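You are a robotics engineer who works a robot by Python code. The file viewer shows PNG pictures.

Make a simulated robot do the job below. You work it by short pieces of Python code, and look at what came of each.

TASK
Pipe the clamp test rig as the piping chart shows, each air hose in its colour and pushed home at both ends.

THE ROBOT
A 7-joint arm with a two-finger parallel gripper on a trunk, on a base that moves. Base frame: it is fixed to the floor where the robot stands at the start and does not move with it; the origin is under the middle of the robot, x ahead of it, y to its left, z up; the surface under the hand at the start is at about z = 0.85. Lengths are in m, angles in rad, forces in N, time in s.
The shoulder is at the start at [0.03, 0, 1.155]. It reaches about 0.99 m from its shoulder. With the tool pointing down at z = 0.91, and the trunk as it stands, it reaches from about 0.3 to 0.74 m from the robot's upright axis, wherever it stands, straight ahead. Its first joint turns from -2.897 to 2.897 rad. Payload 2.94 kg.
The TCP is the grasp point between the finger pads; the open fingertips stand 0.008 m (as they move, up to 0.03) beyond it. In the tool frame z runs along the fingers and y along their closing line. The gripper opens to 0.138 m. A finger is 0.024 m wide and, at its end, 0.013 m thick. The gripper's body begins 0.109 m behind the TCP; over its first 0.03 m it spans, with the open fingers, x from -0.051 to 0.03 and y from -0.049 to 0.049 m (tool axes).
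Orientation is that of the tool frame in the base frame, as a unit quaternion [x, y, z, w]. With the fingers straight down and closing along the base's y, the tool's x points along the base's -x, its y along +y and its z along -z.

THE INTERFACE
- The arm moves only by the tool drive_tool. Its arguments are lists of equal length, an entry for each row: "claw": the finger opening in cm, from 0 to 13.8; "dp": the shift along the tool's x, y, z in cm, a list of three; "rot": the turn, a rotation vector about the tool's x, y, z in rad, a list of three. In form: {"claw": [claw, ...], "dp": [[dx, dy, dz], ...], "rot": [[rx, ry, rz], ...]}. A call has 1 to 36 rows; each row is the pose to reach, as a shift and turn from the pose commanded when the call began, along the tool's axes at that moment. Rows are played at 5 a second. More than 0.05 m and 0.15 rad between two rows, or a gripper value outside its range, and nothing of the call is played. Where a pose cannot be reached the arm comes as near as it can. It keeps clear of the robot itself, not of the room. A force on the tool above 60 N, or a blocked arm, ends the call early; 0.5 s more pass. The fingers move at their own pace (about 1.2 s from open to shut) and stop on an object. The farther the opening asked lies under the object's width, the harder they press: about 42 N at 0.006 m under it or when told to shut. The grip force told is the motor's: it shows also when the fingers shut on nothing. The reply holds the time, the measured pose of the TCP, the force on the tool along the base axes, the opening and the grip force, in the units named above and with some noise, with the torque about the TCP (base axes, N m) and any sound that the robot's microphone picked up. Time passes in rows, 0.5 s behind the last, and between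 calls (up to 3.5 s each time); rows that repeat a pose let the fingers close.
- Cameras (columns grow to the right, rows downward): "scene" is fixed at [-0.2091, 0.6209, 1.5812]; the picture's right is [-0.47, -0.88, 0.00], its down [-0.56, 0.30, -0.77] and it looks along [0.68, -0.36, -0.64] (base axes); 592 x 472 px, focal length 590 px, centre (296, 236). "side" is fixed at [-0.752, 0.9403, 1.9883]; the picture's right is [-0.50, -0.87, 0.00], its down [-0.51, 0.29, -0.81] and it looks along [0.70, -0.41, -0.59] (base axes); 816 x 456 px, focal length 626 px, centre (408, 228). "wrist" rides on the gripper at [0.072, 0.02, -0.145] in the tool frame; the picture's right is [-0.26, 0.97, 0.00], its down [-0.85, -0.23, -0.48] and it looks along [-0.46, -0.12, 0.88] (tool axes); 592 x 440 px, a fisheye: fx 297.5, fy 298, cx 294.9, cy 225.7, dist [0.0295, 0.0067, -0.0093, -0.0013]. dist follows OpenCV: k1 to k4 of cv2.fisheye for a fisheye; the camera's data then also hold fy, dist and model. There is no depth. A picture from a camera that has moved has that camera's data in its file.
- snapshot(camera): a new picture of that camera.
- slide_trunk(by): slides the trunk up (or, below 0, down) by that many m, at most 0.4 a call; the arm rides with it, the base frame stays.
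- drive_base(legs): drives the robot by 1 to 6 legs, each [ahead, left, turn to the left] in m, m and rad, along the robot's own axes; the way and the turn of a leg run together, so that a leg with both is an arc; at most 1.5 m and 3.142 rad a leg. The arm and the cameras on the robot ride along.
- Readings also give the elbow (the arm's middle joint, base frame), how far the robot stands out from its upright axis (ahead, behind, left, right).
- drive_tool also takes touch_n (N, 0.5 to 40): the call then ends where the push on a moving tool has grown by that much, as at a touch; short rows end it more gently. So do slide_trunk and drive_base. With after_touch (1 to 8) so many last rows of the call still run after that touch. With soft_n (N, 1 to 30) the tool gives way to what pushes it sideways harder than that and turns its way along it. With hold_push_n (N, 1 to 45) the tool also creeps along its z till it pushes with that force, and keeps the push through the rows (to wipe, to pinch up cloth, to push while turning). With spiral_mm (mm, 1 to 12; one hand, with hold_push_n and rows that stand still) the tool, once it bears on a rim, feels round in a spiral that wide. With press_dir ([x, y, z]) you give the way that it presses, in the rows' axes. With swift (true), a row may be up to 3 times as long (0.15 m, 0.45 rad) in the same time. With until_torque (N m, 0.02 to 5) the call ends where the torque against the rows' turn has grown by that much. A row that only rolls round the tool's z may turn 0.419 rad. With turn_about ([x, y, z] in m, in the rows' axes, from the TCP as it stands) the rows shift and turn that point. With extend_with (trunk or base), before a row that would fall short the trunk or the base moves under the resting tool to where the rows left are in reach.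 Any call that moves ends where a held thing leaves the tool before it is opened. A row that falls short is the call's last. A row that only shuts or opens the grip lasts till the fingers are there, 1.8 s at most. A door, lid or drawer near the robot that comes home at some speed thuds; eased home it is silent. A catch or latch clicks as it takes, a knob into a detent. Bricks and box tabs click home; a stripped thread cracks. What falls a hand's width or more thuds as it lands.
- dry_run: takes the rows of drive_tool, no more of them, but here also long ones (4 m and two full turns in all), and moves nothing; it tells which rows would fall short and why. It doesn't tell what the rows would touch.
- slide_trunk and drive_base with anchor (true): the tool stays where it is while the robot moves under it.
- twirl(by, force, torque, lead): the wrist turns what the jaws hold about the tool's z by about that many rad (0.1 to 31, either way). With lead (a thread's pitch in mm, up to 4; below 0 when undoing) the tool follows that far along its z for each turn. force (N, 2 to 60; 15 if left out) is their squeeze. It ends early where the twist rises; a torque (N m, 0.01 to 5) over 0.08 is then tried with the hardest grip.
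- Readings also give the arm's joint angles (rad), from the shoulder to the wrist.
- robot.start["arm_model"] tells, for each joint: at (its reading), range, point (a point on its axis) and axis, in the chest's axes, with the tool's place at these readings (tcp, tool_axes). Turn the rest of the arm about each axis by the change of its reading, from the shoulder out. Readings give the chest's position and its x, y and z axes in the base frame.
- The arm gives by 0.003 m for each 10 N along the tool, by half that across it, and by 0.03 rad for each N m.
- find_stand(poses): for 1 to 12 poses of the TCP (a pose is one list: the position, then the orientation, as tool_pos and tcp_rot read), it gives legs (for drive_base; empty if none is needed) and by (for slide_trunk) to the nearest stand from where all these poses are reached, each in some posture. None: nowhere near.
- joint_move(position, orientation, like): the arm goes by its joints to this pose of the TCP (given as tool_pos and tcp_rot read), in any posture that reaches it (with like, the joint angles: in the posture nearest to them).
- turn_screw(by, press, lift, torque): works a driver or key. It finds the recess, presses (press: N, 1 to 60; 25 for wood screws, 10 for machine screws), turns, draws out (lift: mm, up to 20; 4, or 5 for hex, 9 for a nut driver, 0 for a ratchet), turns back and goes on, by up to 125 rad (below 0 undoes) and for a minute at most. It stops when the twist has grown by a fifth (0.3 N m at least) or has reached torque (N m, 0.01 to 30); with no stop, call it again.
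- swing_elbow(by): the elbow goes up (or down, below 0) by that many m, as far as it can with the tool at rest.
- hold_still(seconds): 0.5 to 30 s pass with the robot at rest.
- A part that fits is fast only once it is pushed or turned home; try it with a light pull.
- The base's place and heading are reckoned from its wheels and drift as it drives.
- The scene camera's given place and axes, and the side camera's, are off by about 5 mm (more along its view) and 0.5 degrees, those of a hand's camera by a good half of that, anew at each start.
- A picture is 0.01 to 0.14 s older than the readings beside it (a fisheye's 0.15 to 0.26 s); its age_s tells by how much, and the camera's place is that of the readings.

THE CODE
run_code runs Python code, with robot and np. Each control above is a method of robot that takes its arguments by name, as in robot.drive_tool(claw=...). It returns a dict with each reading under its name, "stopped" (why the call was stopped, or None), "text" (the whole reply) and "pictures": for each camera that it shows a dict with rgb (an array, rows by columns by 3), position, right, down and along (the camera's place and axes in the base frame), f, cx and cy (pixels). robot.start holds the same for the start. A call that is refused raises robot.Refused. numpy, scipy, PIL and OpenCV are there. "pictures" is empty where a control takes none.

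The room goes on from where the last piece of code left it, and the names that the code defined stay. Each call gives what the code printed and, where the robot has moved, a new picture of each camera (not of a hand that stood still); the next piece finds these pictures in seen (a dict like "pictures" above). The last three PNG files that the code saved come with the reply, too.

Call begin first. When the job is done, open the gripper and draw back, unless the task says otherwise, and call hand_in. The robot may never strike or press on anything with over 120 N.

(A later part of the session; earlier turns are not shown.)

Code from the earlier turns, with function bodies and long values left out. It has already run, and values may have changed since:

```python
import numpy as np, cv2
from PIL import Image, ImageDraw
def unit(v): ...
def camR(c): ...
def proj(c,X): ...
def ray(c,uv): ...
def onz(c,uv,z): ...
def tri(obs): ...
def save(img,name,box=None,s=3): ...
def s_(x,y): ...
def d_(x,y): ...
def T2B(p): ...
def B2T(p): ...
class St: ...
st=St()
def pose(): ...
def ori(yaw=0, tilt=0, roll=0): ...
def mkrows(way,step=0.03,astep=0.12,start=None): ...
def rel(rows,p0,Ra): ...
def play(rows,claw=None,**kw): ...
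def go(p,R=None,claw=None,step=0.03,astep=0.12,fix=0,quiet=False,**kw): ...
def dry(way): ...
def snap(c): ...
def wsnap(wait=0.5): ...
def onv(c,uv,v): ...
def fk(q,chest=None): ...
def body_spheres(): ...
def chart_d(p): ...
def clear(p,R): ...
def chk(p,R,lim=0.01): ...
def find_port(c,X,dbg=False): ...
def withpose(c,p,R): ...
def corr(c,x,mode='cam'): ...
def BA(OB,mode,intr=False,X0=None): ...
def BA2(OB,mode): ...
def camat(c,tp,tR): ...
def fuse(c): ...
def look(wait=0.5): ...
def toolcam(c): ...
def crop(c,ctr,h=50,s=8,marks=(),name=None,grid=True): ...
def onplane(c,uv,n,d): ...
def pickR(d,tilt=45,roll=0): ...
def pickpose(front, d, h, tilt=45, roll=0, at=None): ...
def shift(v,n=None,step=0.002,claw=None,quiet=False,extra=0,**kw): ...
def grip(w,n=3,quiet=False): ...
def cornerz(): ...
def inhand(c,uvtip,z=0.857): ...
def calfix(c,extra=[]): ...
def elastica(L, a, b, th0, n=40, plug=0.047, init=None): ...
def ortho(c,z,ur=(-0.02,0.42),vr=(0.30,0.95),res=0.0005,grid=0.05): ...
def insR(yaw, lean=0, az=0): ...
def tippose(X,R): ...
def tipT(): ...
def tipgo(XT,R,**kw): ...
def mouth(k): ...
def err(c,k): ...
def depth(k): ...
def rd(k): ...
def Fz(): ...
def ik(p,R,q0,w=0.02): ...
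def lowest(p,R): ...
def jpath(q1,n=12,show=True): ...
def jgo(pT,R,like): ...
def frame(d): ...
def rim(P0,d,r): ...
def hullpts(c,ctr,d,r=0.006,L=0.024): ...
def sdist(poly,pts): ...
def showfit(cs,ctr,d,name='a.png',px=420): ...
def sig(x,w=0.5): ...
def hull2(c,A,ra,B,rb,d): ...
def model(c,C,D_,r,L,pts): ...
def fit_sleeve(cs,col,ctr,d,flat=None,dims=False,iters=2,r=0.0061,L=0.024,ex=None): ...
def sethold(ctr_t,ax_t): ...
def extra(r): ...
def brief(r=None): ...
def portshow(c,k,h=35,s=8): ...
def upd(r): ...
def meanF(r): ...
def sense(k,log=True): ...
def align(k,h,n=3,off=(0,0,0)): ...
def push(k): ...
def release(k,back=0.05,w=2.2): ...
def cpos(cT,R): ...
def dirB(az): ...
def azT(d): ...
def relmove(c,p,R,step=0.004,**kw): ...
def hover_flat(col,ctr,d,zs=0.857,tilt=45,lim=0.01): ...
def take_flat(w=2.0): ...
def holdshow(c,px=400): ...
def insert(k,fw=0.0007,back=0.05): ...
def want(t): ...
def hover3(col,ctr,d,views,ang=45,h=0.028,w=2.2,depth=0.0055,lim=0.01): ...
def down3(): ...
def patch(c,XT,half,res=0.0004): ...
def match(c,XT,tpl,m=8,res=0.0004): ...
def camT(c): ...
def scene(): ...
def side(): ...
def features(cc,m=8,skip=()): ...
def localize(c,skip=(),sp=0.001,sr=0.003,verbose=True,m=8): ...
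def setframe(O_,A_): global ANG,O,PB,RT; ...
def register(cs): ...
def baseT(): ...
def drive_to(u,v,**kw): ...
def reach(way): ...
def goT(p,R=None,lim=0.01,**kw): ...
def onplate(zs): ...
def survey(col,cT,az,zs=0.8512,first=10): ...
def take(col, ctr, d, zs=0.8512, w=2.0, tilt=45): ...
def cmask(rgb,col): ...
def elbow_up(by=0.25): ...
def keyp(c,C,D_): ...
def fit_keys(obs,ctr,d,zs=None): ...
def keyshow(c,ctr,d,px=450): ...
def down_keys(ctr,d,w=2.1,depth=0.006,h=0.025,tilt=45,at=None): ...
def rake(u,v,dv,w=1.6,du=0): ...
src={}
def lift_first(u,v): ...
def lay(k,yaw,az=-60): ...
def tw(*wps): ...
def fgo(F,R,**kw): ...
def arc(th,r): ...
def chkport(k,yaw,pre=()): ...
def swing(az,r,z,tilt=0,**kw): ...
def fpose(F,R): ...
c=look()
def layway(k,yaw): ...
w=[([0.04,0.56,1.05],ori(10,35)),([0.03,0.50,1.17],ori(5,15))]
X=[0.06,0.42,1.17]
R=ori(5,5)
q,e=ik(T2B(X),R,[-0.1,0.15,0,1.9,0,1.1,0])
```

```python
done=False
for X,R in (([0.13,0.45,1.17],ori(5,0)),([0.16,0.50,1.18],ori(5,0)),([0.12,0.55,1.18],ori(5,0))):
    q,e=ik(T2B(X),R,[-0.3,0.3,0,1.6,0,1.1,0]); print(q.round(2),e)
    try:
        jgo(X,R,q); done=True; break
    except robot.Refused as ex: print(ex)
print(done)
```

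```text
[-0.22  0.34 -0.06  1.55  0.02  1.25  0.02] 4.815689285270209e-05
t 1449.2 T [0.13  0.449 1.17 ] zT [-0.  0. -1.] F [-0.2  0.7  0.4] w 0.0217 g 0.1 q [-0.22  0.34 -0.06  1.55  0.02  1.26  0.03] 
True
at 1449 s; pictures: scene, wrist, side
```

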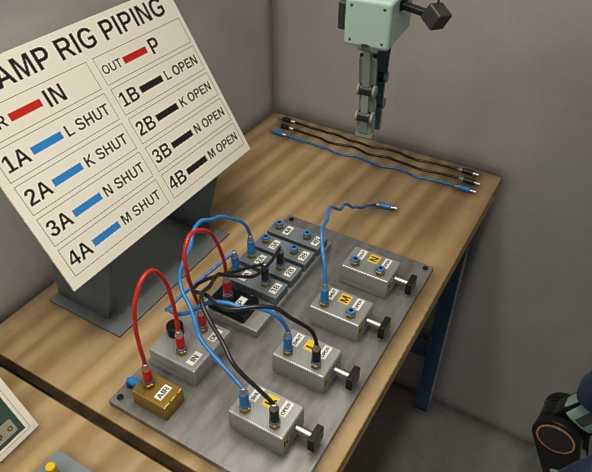

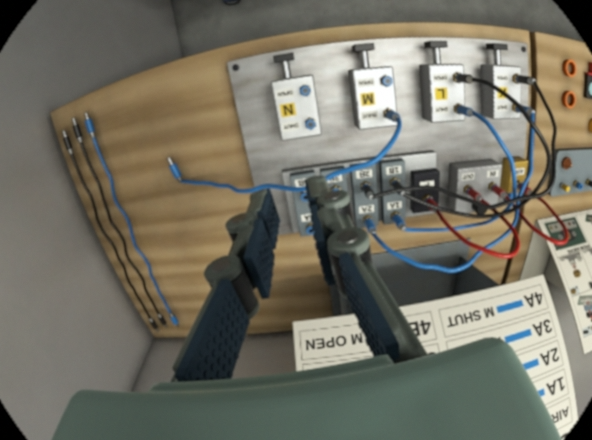

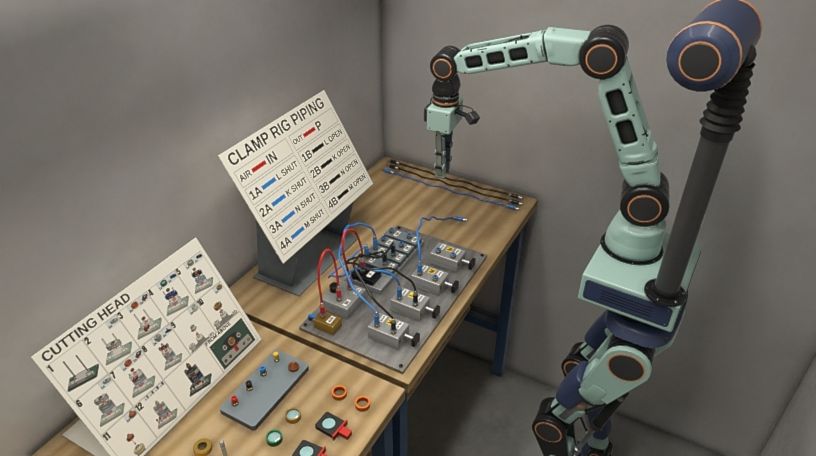

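```python
goT([0.13,0.25,1.12],ori(20,-5),step=0.015,astep=0.07,quiet=True)
r=goT([0.15,0.233,0.98],ori(22,-10),step=0.015,astep=0.07,claw=3.5)
c=localize(look())
Image.fromarray(ortho(c,0.857,(0.05,0.3),(0.1,0.4),0.0005)).save('a.png')
ctr=T2B([0.164,0.237,0.858]); d=dirB(202)
for t,h in ((45,0.028),(45,-0.008),(40,0.028)):
    p,R=pickpose(ctr+d*0.012,d,h,t)
    print(t,h,clear(p,R),reach([(p,R)]))
```

```text
t 1454.8 T [0.151 0.233 0.98 ] zT [-0.16 -0.07 -0.98] F [ 0.4 -0.6 -0.3] w 0.0353 g 0.0 q [ 0.12  0.75 -0.11  1.46 -0.04  1.07 -0.62] 
loc [-0.2 -0.5 -0.2] [-1.   0.1 -2. ] 7 median err 0.29
45 0.028 (np.float64(0.04970582888316859), np.float64(0.17565545988674497)) would fall short: row 1 (row 1: joint 6 at its end (1 is at the shoulder); short by 0.005 m and 0.035 rad; no clear posture reaches the last pose from here; it does with the base 0.1 m ahead and 0.0 to the left; it does with the tool turned by [0.07, -0.209, 0.14] rad about the base axes; with extend_with the robot looks for a place from which the rows are in reach)
45 -0.008 (np.float64(0.03912125238402708), np.float64(0.17565545988674497)) would fall short: row 1 (row 1: joint 6 at its end (1 is at the shoulder); short by 0.01 m and 0.052 rad; no clear posture reaches the last pose from here; it does with the base 0.1 m ahead and 0.0 to the left; it does with the tool turned by [-0.209, -0.297, 0.367] rad about the base axes; with extend_with the robot looks for a place from which the rows are in reach)
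40 0.028 (np.float64(0.07165546190454133), np.float64(0.19417210382707994)) every row is in reach
at 1455 s; pictures: scene, wrist, side, a.png
```

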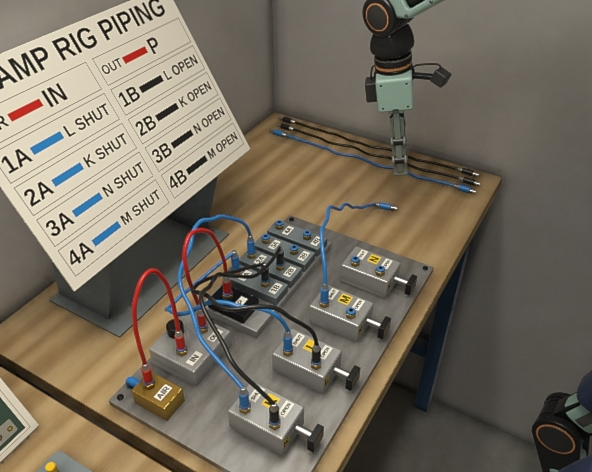

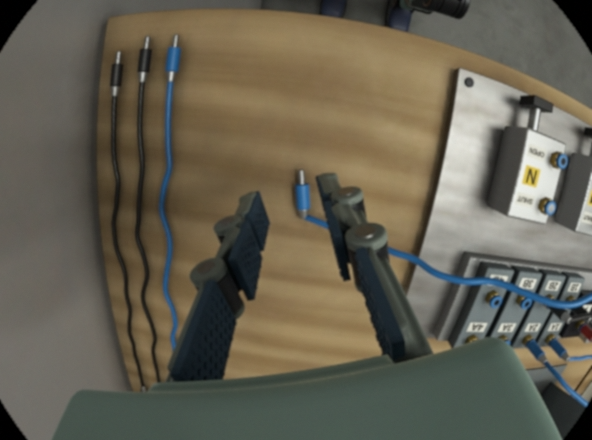

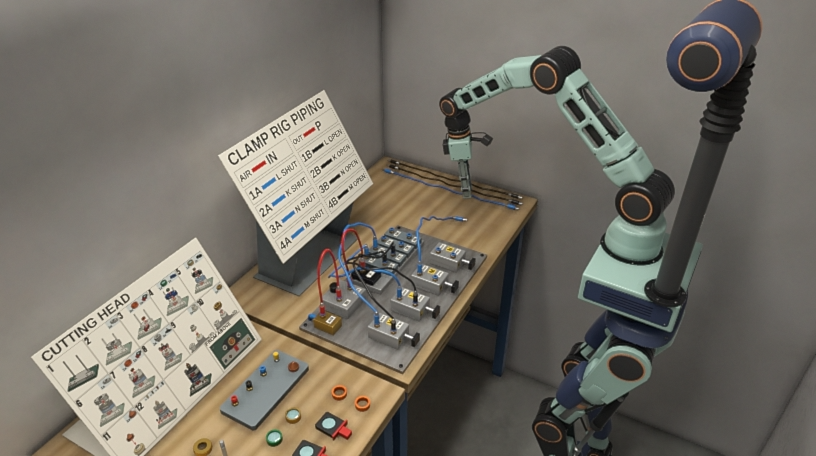

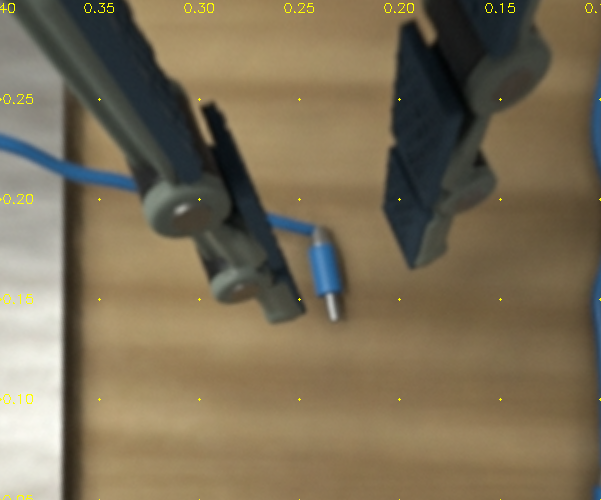

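```python
goT([0.10,0.27,1.03],ori(15,-5),step=0.015,astep=0.07,quiet=True)
drive_to(-0.338,0.38)
c=look(); register([c]); print(baseT())
ctr,d,views=survey('blue',(0.165,0.236),192)
ok=take('blue',ctr,d); print(ok)
```

```text
t 1458.1 T [0.152 0.265 1.029] zT [-0.08 -0.02 -1.  ] F [ 0.2  0.6 -0.4] w 0.0353 g 0.0 q [ 0.09  0.5  -0.12  1.74  0.02  0.98 -0.51] 
base (array([-0.3393,  0.3823]), np.float64(-2.4388340132595947))
reg 6 [-1.4  0.2  4.5  0. ] med 0.19
reg 12 [ 0.2  0.3 -2.   0. ] med 0.16
reg 12 [ 0. -0.  0.  0.] med 0.13
(array([-0.3389,  0.3825]), np.float64(-2.586552839399418))
free fit [0.1649 0.2373 0.8556] az -168.2 elev 6.4 rms 0.08
on surface [0.1647 0.2374 0.8568] az -168.7 elev 0.1 rms 0.10
hover err [ -0.2   0.3 -18. ] rms 0.13
touch True corner over surface 0.0 mm
in tool [-0.0061 -0.0006  0.0254] [0.7036 0.0097 0.7105] rms 0.08
t 1472.2 T [0.178 0.24  0.879] zT [-0.7  -0.14 -0.7 ] F [-1.   0.1  0.3] w 0.0127 g 42.0 q [ 0.04  1.42 -0.18  0.67 -0.09  1.8  -0.37] 
True
at 1473 s; pictures: scene, wrist, side, b.png, a.png
```

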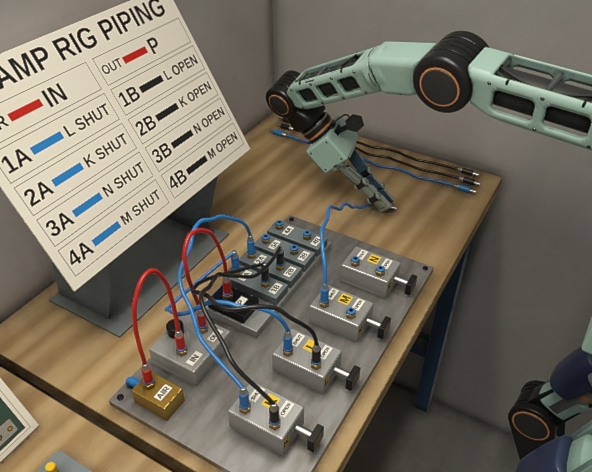

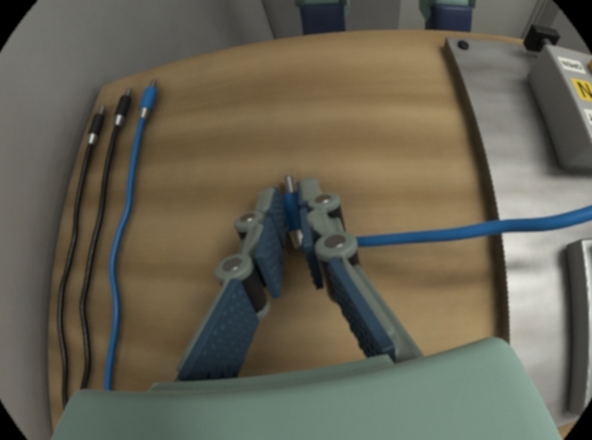

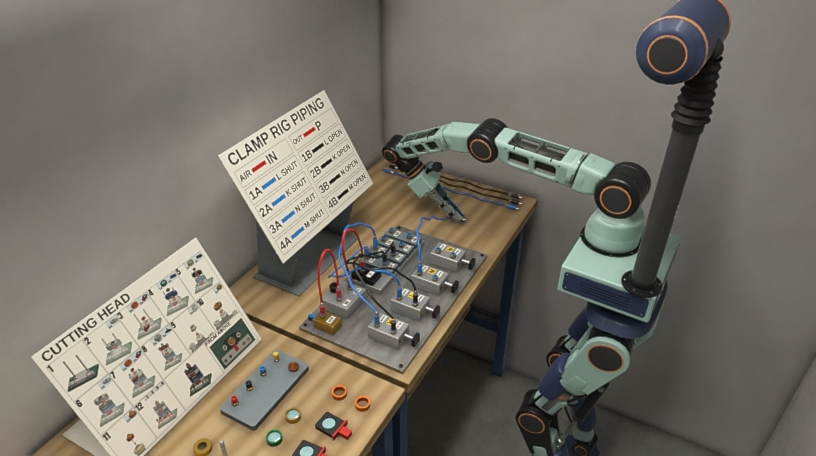

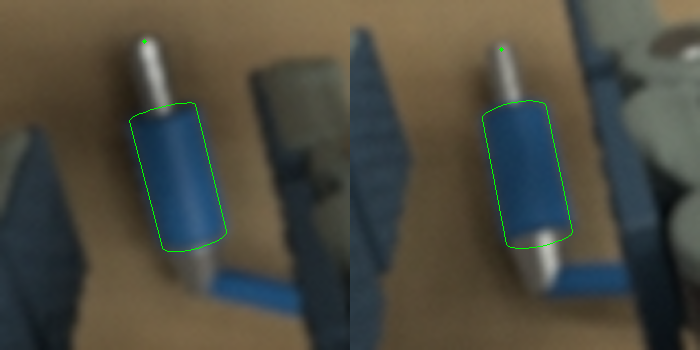

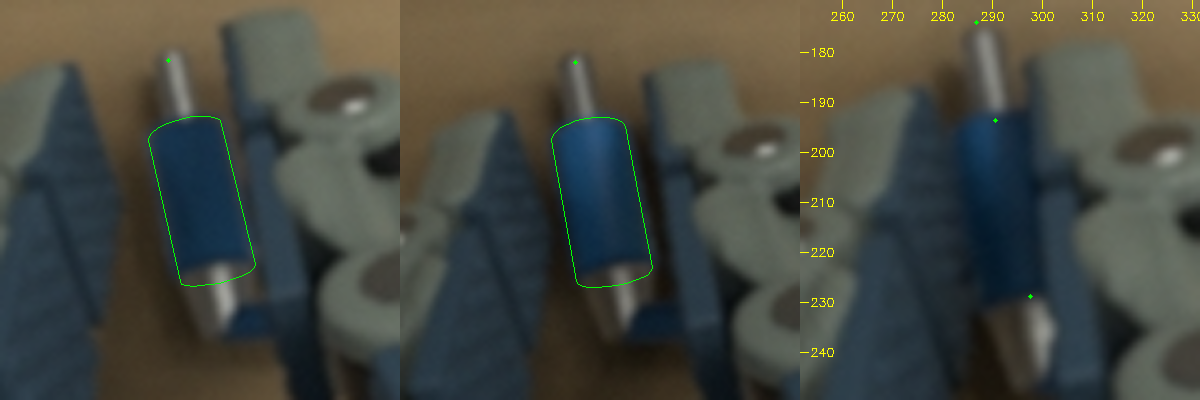

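```python
p=B2T(pose()[0])
goT(p+[-0.005,0.008,0.05],ori(14,-28),step=0.01,astep=0.06,quiet=True)
goT([0.19,0.28,1.0],ori(35,5),step=0.01,astep=0.06,quiet=True)
pre=[([0.25,0.35,0.98],insR(55,10,60)),([0.28,0.42,0.96],insR(60))]
print(chkport('4A',60,pre))
for a,b in pre: r=tipgo(a,b,step=0.007,astep=0.05); print(B2T(r['elbow']).round(2))
```

```text
every row is in reach
t 1480.0 T [0.242 0.337 1.023] zT [ 0.34  0.46 -0.82] F [0.2 0.3 0. ] w 0.0127 g 41.7 q [ 0.72  0.63  0.53  1.81  0.48  0.64 -1.68] 
[-0.13  0.23  1.46]
t 1482.6 T [0.268 0.4   1.002] zT [ 0.35  0.61 -0.71] F [-0.6 -0.3  0.2] w 0.0127 g 42.1 q [ 0.75  0.81  0.67  1.77  0.55  0.58 -1.83] 
[-0.09  0.2   1.42]
at 1483 s; pictures: scene, wrist, side
```

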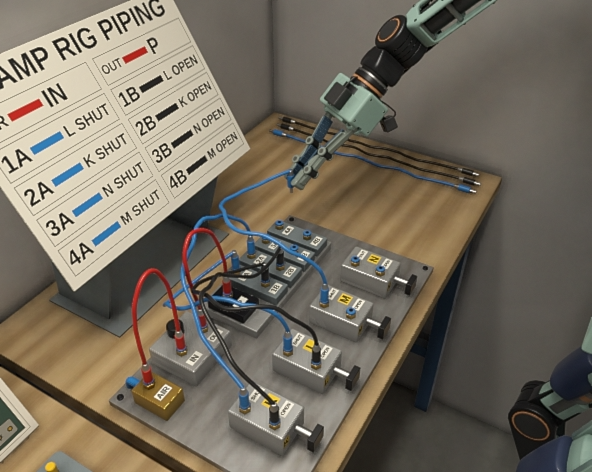

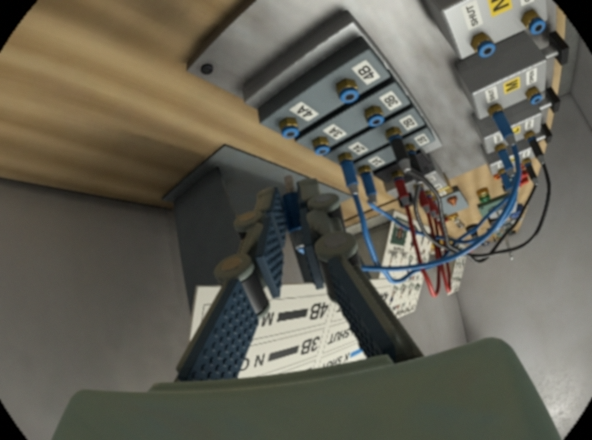

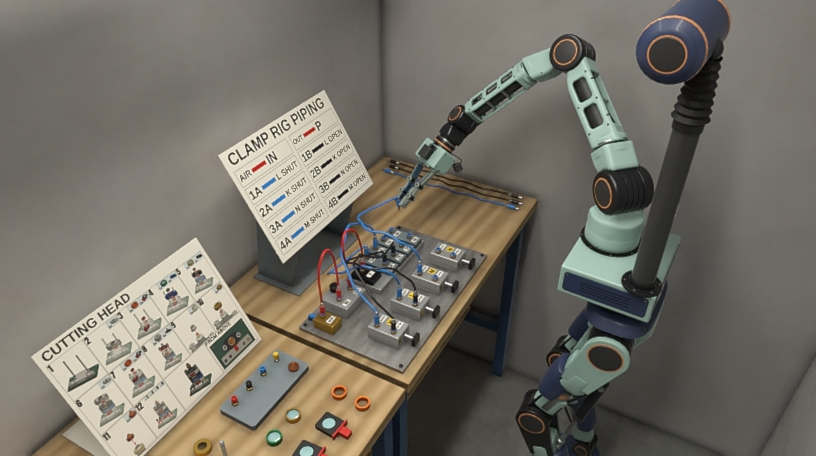

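```python
r=tipgo(B2T(mouth('4A'))+[0,0,0.02],insR(60),step=0.005,astep=0.04); print(B2T(r['elbow']).round(2))
ok=insert('4A',fw=0.0); print(ok); print(B2T(st.r['elbow']))
```

```text
t 1484.9 T [0.277 0.429 0.97 ] zT [ 0.35  0.61 -0.71] F [ 1.   0.7 -0.3] w 0.0127 g 41.8 q [ 0.69  0.89  0.68  1.76  0.56  0.5  -1.83] 
[-0.07  0.2   1.39]
align [-0.   2.5 14.6] axis [-0.001  0.008 -1.   ] ['Ns', 'Mo', '4B', '3B', 'l2B', 'l3B', 'l4B']
align [-0.5 -0.1 -0.2] axis [ 0.003  0.001 -1.   ] ['Ns', 'Mo', '4B', '3B', 'l2B', 'l3B', 'l4B']
  d(0.6 -0.9 -1.7) F(0.1 0.3 -0.2);  d(1.3 -1.0 -2.6) F(0.6 -0.1 0.7);  d(1.6 -0.3 -4.6) F(1.2 0.8 2.9);  d(2.0 -0.3 -6.1) F(2.2 0.6 2.9);  d(2.0 -0.2 -6.7) F(0.9 0.1 4.7);  d(1.2 -1.1 -9.3) F(0.9 -0.1 3.9);  d(1.1 -0.0 -10.2) F(0.1 0.8 5.3);  d(1.0 -0.3 -11.3) F(0.4 -0.5 8.0);  d(1.2 -1.1 -12.3) F(0.4 -0.5 10.4);  d(0.9 -0.8 -12.7) F(-0.3 -0.7 14.0);  d(2.1 -1.1 -12.9) F(0.5 -1.2 16.0);   SOUND 1502.0 heard: snap
  d(1.7 0.3 -16.7) F(-1.1 0.6 12.2);  d(1.0 -0.0 -16.2) F(-1.1 0.5 16.7);  d(1.4 -0.1 -16.1) F(-0.4 -0.4 19.8);  d(1.3 0.0 -16.8) F(-1.7 0.6 24.1);
snapped True depth -16.8
  d(0.9 -0.4 -16.7) F(-0.3 1.5 2.7);  d(0.9 -0.6 -17.0) F(0.1 0.5 0.4);  d(0.9 -0.3 -16.5) F(-0.5 0.2 -5.5);
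pull -5.46 depth -16.5 OK
t 1514.0 T [0.26  0.396 0.971] zT [ 0.35  0.61 -0.71] F [ 0.1 -0.8  0.9] w 0.0217 g 0.2 q [ 0.75  0.86  0.66  1.79  0.57  0.54 -1.9 ] 
True
[-0.0902  0.1879  1.4054]
at 1515 s; pictures: scene, wrist, side, a.png
```

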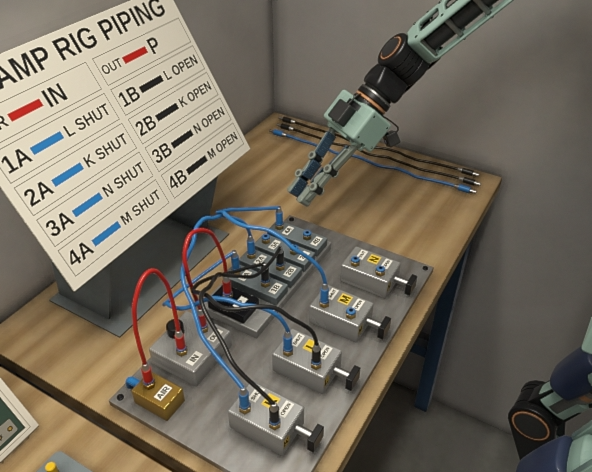

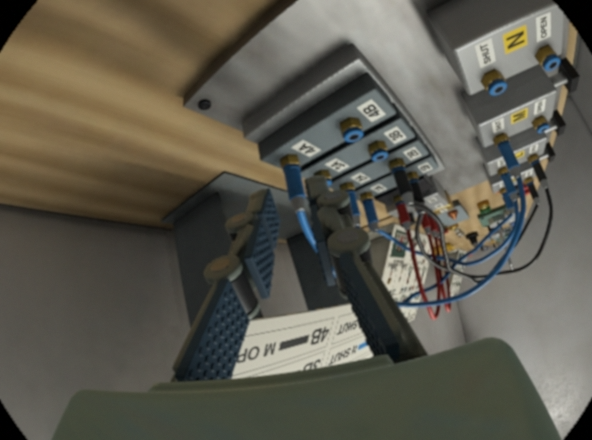

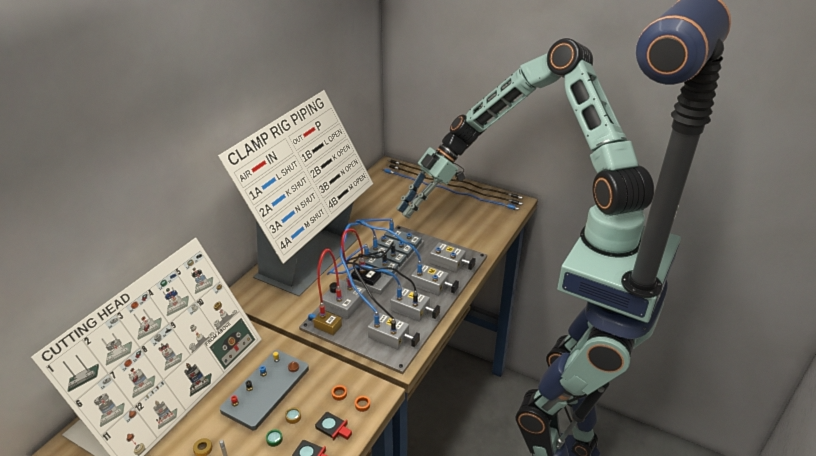

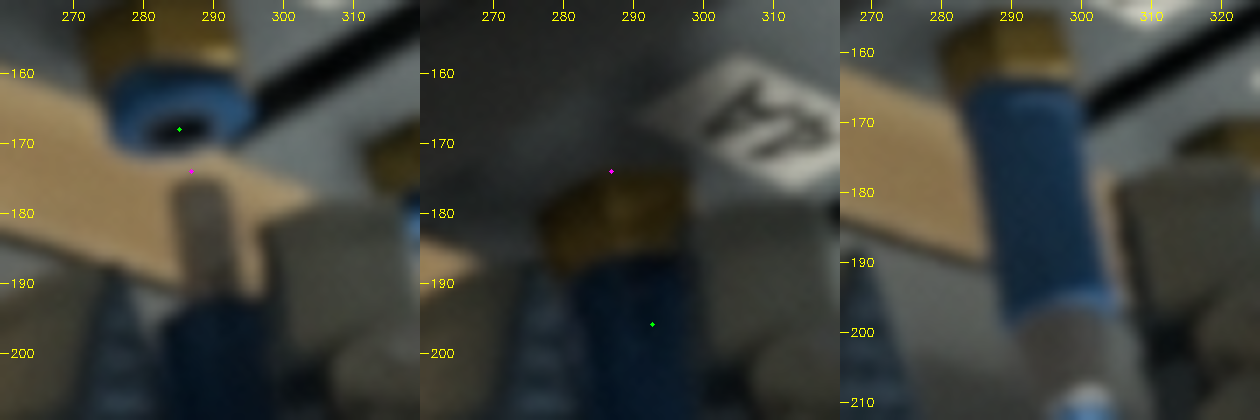

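```python
goT([0.2,0.36,1.06],ori(35,20),step=0.012,astep=0.07,quiet=True)
r=goT([0.2,0.40,1.12],ori(0,5),step=0.012,astep=0.07,claw=6)
c=localize(look())
Image.fromarray(crop(c,(400,190),110,4)).save('a.png')
for v in (0.096,0.063,0.03):
    ctr=T2B([0.044,v,0.857]); d=dirB(180)
    p,R=pickpose(ctr+d*0.012,d,0.0,45)
    print(v,clear(p,R))
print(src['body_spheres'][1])
```

```text
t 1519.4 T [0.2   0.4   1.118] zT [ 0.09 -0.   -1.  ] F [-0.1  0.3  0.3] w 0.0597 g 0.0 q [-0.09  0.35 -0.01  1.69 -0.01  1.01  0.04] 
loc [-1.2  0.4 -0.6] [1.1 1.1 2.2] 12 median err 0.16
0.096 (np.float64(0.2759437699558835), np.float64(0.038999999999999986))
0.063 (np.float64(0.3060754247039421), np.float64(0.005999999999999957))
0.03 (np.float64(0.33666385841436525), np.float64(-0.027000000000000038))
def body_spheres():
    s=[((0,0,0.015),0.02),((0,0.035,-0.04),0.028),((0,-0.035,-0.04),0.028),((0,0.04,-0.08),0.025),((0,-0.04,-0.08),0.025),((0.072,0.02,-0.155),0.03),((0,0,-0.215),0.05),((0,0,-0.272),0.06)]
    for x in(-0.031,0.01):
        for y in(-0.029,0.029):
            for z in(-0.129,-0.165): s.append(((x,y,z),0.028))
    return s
at 1520 s; pictures: scene, wrist, side, a.png
```

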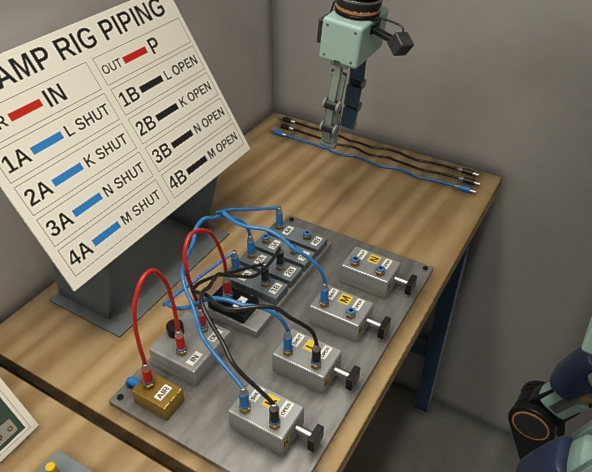

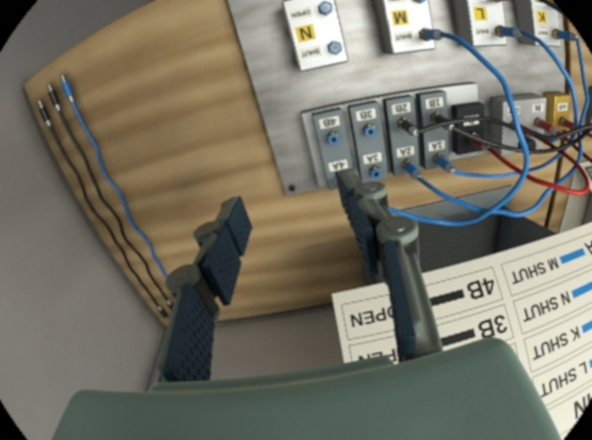

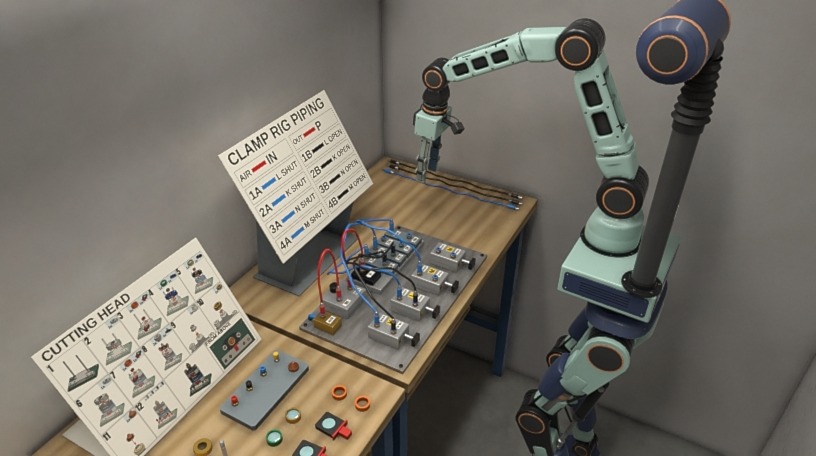

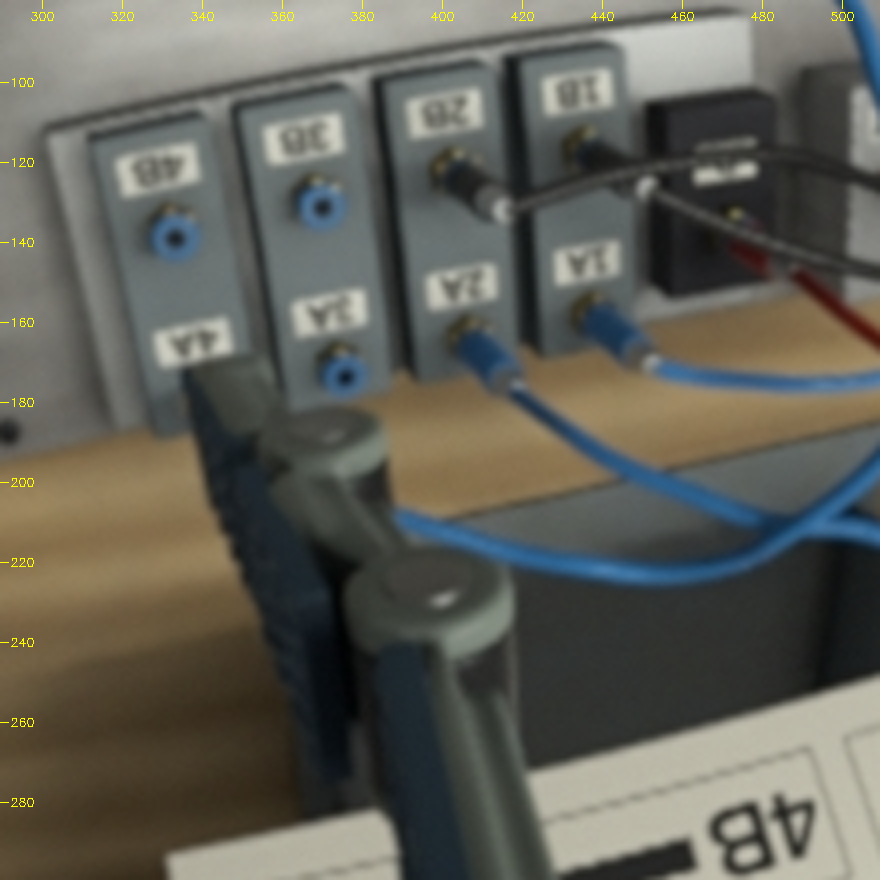

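```python
goT([0.10,0.17,1.02],ori(0,-20),step=0.015,astep=0.07,claw=2.6,quiet=True)
goT([0.075,0.10,0.93],ori(0,-42),step=0.008,astep=0.06,touch_n=5)
ctr,d=hover_flat('blue',T2B([0.044,0.096,0.857]),dirB(180))
ok=take_flat(); print(ok, B2T(st.r['elbow']))
```

```text
t 1528.9 T [0.077 0.098 0.932] zT [-0.67  0.   -0.75] F [-0.9  0.9  0.4] w 0.0257 g 0.2 q [ 0.32  1.11 -0.19  1.14 -0.16  1.56 -0.44] 
fit [0.0447 0.0946 0.857 ] az 179.7 rms 0.08 move [ 2.1 -0.8 -2.3]
fit [0.0437 0.0954 0.857 ] az 179.8 rms 0.08 move [-0.3 -0.9 -0.6]
touch True corner over surface 0.1 mm
in tool [-0.0066  0.0009  0.0242] [ 0.7083 -0.0406  0.7047] rms 0.25
t 1538.2 T [0.057 0.095 0.88 ] zT [-0.71  0.01 -0.71] F [0.1 1.  1. ] w 0.0128 g 42.1 q [ 0.33  1.22 -0.19  1.12 -0.17  1.52 -0.43] 
True [0.016  0.2484 1.2834]
at 1539 s; pictures: scene, wrist, side, a.png
```

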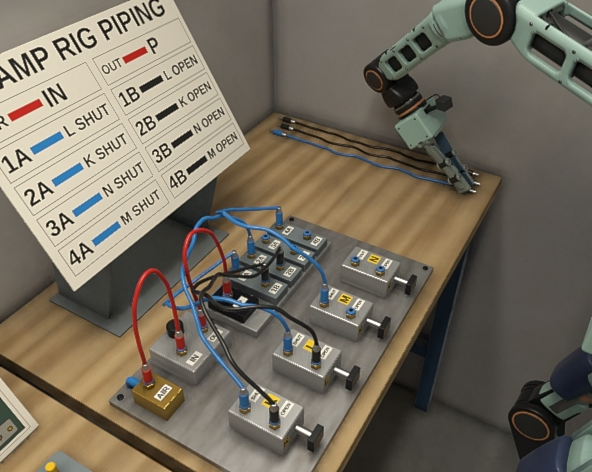

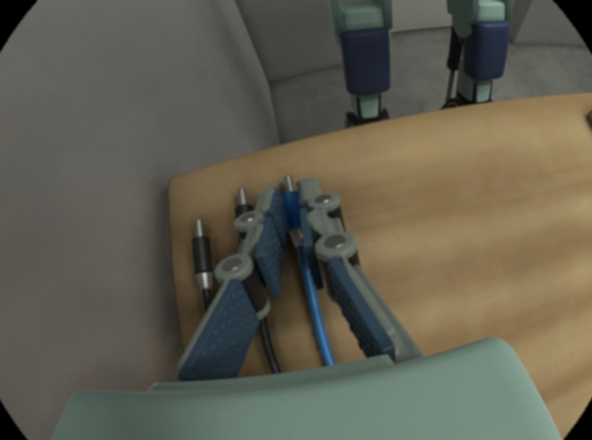

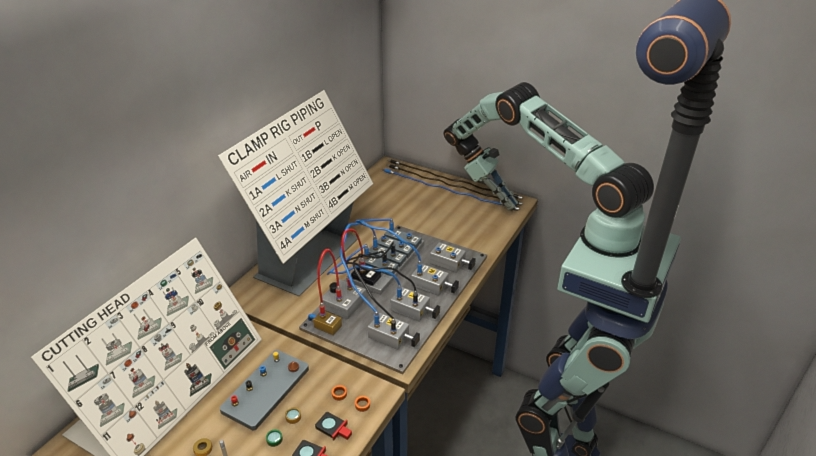

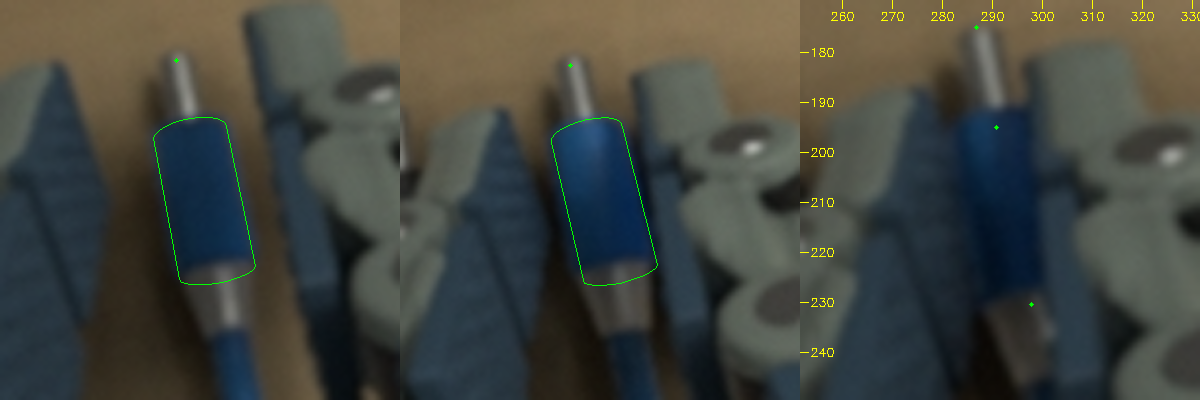

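```python
p=B2T(pose()[0])
goT(p+[0.0,0.03,0.05],ori(0,-35),step=0.01,astep=0.06,quiet=True)
goT([0.17,0.22,1.06],ori(0,-15),step=0.012,astep=0.06,quiet=True)
drive_to(-0.46,0.39)
c=look(); register([c]); print(baseT())
tipgo([0.04,0.27,1.215],insR(-10,35,-10),step=0.012,astep=0.06,quiet=True)
r=tipgo([0.02,0.275,1.215],insR(-30,30,-60),step=0.006,astep=0.04)
print('elbow',B2T(r['elbow']).round(2))
upd(robot.hold_still(seconds=6))
c=look(); s=scene()
```

```text
t 1545.6 T [0.048 0.229 1.06 ] zT [-0.26  0.   -0.96] F [-0.9 -0.7 -0.5] w 0.0128 g 41.7 q [ 0.18  0.66 -0.09  1.4  -0.03  1.34 -0.3 ] 
base (array([-0.4603,  0.3914]), np.float64(-2.529257059886336))
reg 6 [ 0.1 -0.1 -0.6  0. ] med 0.04
reg 9 [-0.1  0.1  0.5  0. ] med 0.07
reg 9 [ 0. -0.  0.  0.] med 0.07
(array([-0.4609,  0.3913]), np.float64(-2.523868322179755))
t 1553.7 T [0.01  0.267 1.259] zT [ 0.4   0.02 -0.92] F [-0.3  0.2 -0.5] w 0.0128 g 41.7 q [-0.18 -0.08 -0.47  1.87  0.14  0.98  0.22] 
elbow [-0.43  0.37  1.55]
at 1560 s; pictures: scene, wrist, side
```

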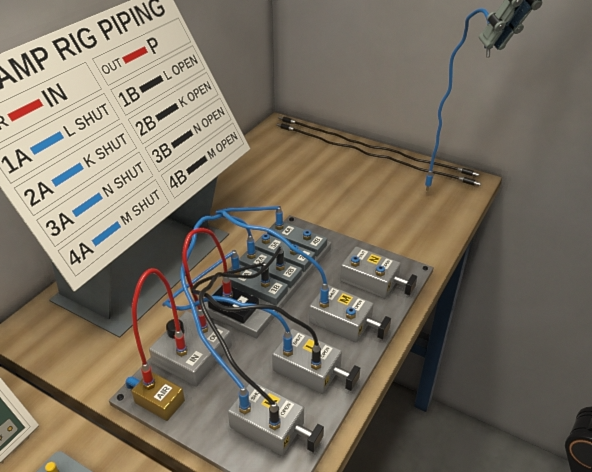

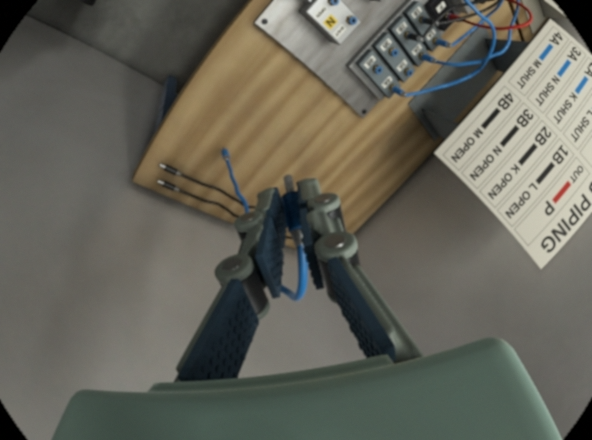

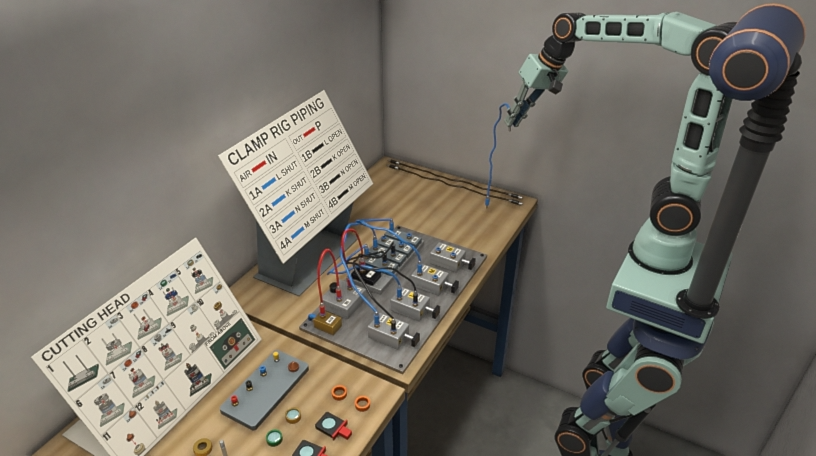

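```python
print(B2T(tri([(s,(428,179)),(c,(225,154))])[0]))
w=[([0.02,0.275,1.195],insR(-30,30,-60)),([0.05,0.35,1.14],insR(-25,27,-70)),([0.09,0.44,1.06],insR(-12,15,-80)),([0.115,0.47,0.975],insR(0))]
t=chkport('Ns',0,w); print(t)
if 'every' in t:
    for a,b in w:
        r=tipgo(a,b,step=0.007,astep=0.05); print(B2T(r['elbow']).round(2))
    r=tipgo(B2T(mouth('Ns'))+[0,0,0.02],insR(0),step=0.006,astep=0.05)
    print(chkport('Ns',0))
```

```text
[0.107  0.1531 0.8927]
every row is in reach
t 1561.5 T [0.013 0.267 1.238] zT [ 0.4   0.02 -0.92] F [ 0.1  0.5 -0.9] w 0.0128 g 41.5 q [-0.18 -0.07 -0.47  1.91  0.16  0.92  0.21] 
[-0.42  0.37  1.55]
t 1564.6 T [0.038 0.342 1.18 ] zT [ 0.52  0.05 -0.86] F [-0.6  0.  -1. ] w 0.0128 g 41.7 q [-0.35 -0.08 -0.47  2.14  0.19  0.55  0.26] 
[-0.42  0.38  1.55]
t 1568.9 T [0.07  0.434 1.101] zT [ 0.66  0.04 -0.75] F [-0.2 -0.3  0.4] w 0.0128 g 41.8 q [-0.41  0.09 -0.27  2.34  0.27 -0.01  0.14] 
[-0.36  0.4   1.54]
t 1572.1 T [0.092 0.469 1.014] zT [ 0.71  0.   -0.71] F [ 0.4 -0.1 -0.3] w 0.0128 g 42.0 q [-0.53  0.39 -0.27  2.34  0.26 -0.35 -0.01] 
[-0.28  0.46  1.51]
t 1573.8 T [0.102 0.47  0.974] zT [ 0.71 -0.   -0.71] F [ 0.6  0.3 -1.3] w 0.0128 g 41.8 q [-0.48  0.52 -0.22  2.31  0.23 -0.45  0.04] 
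every row is in reach
at 1574 s; pictures: scene, wrist, side
```

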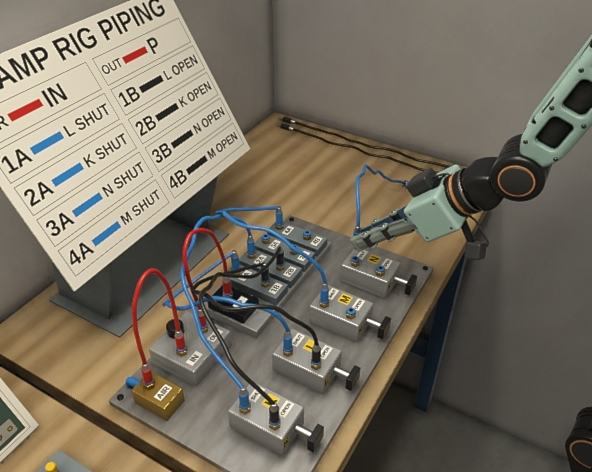

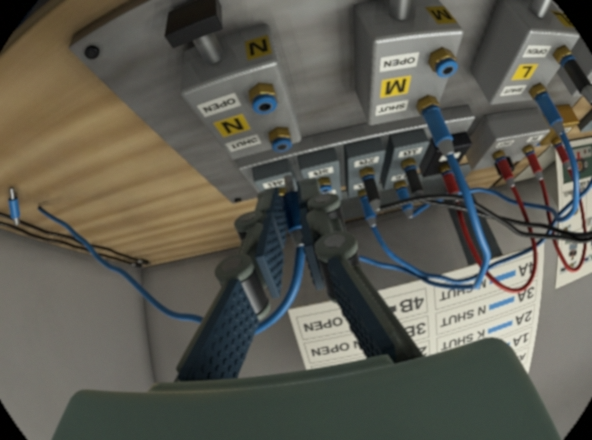

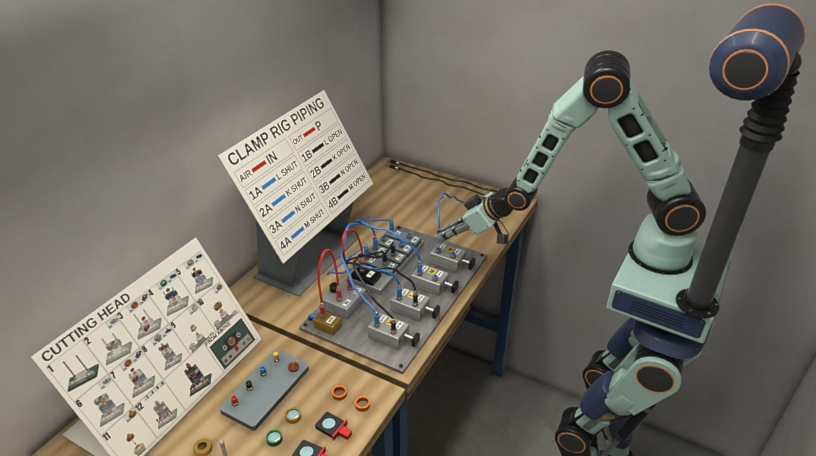

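```python
c0=seen['wrist']
upd(robot.hold_still(seconds=1)); c=look(); sd=side()
print(st.sounds[-3:])
Image.fromarray(np.hstack([crop(c0,(45,210),45,5),crop(c,(45,210),45,5),crop(sd,(475,200),45,5)])).save('a.png')
```

```text
[(1322.9, 'heard: snap'), (1427.0, 'heard: snap'), (1502.0, 'heard: snap')]
at 1579 s; pictures: scene, wrist, side, a.png
```

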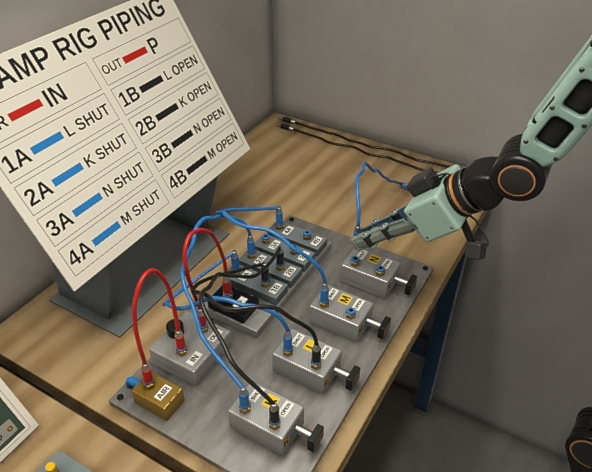

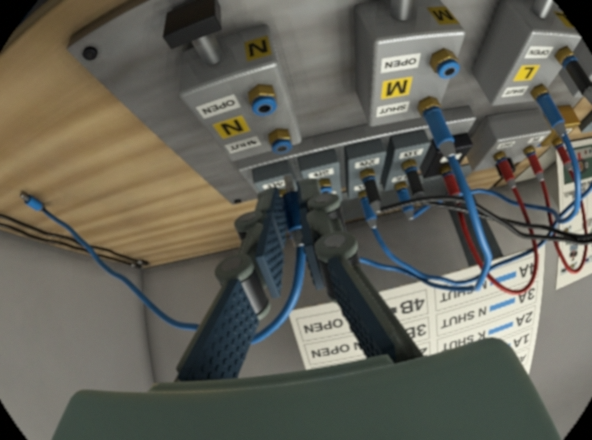

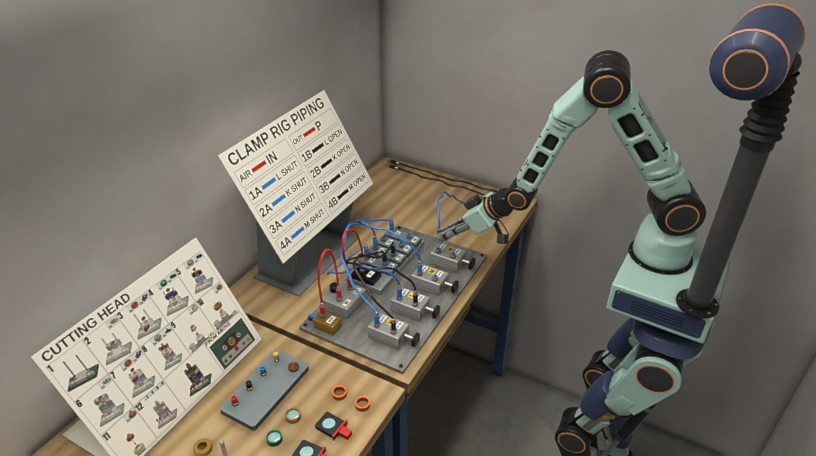

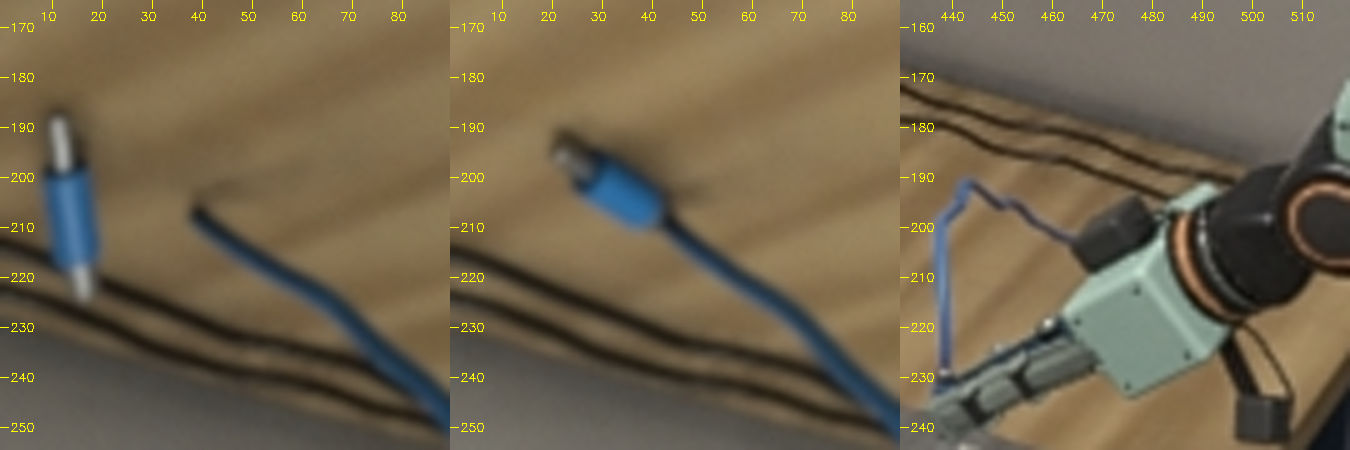

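```python
ims=[]
for i in range(6):
    upd(robot.hold_still(seconds=0.5)); c=look(); ims.append(crop(c,(40,205),35,6))
Image.fromarray(np.vstack([np.hstack(ims[:3]),np.hstack(ims[3:])])).save('a.png')
```

```text
at 1589 s; pictures: scene, wrist, side, a.png
```

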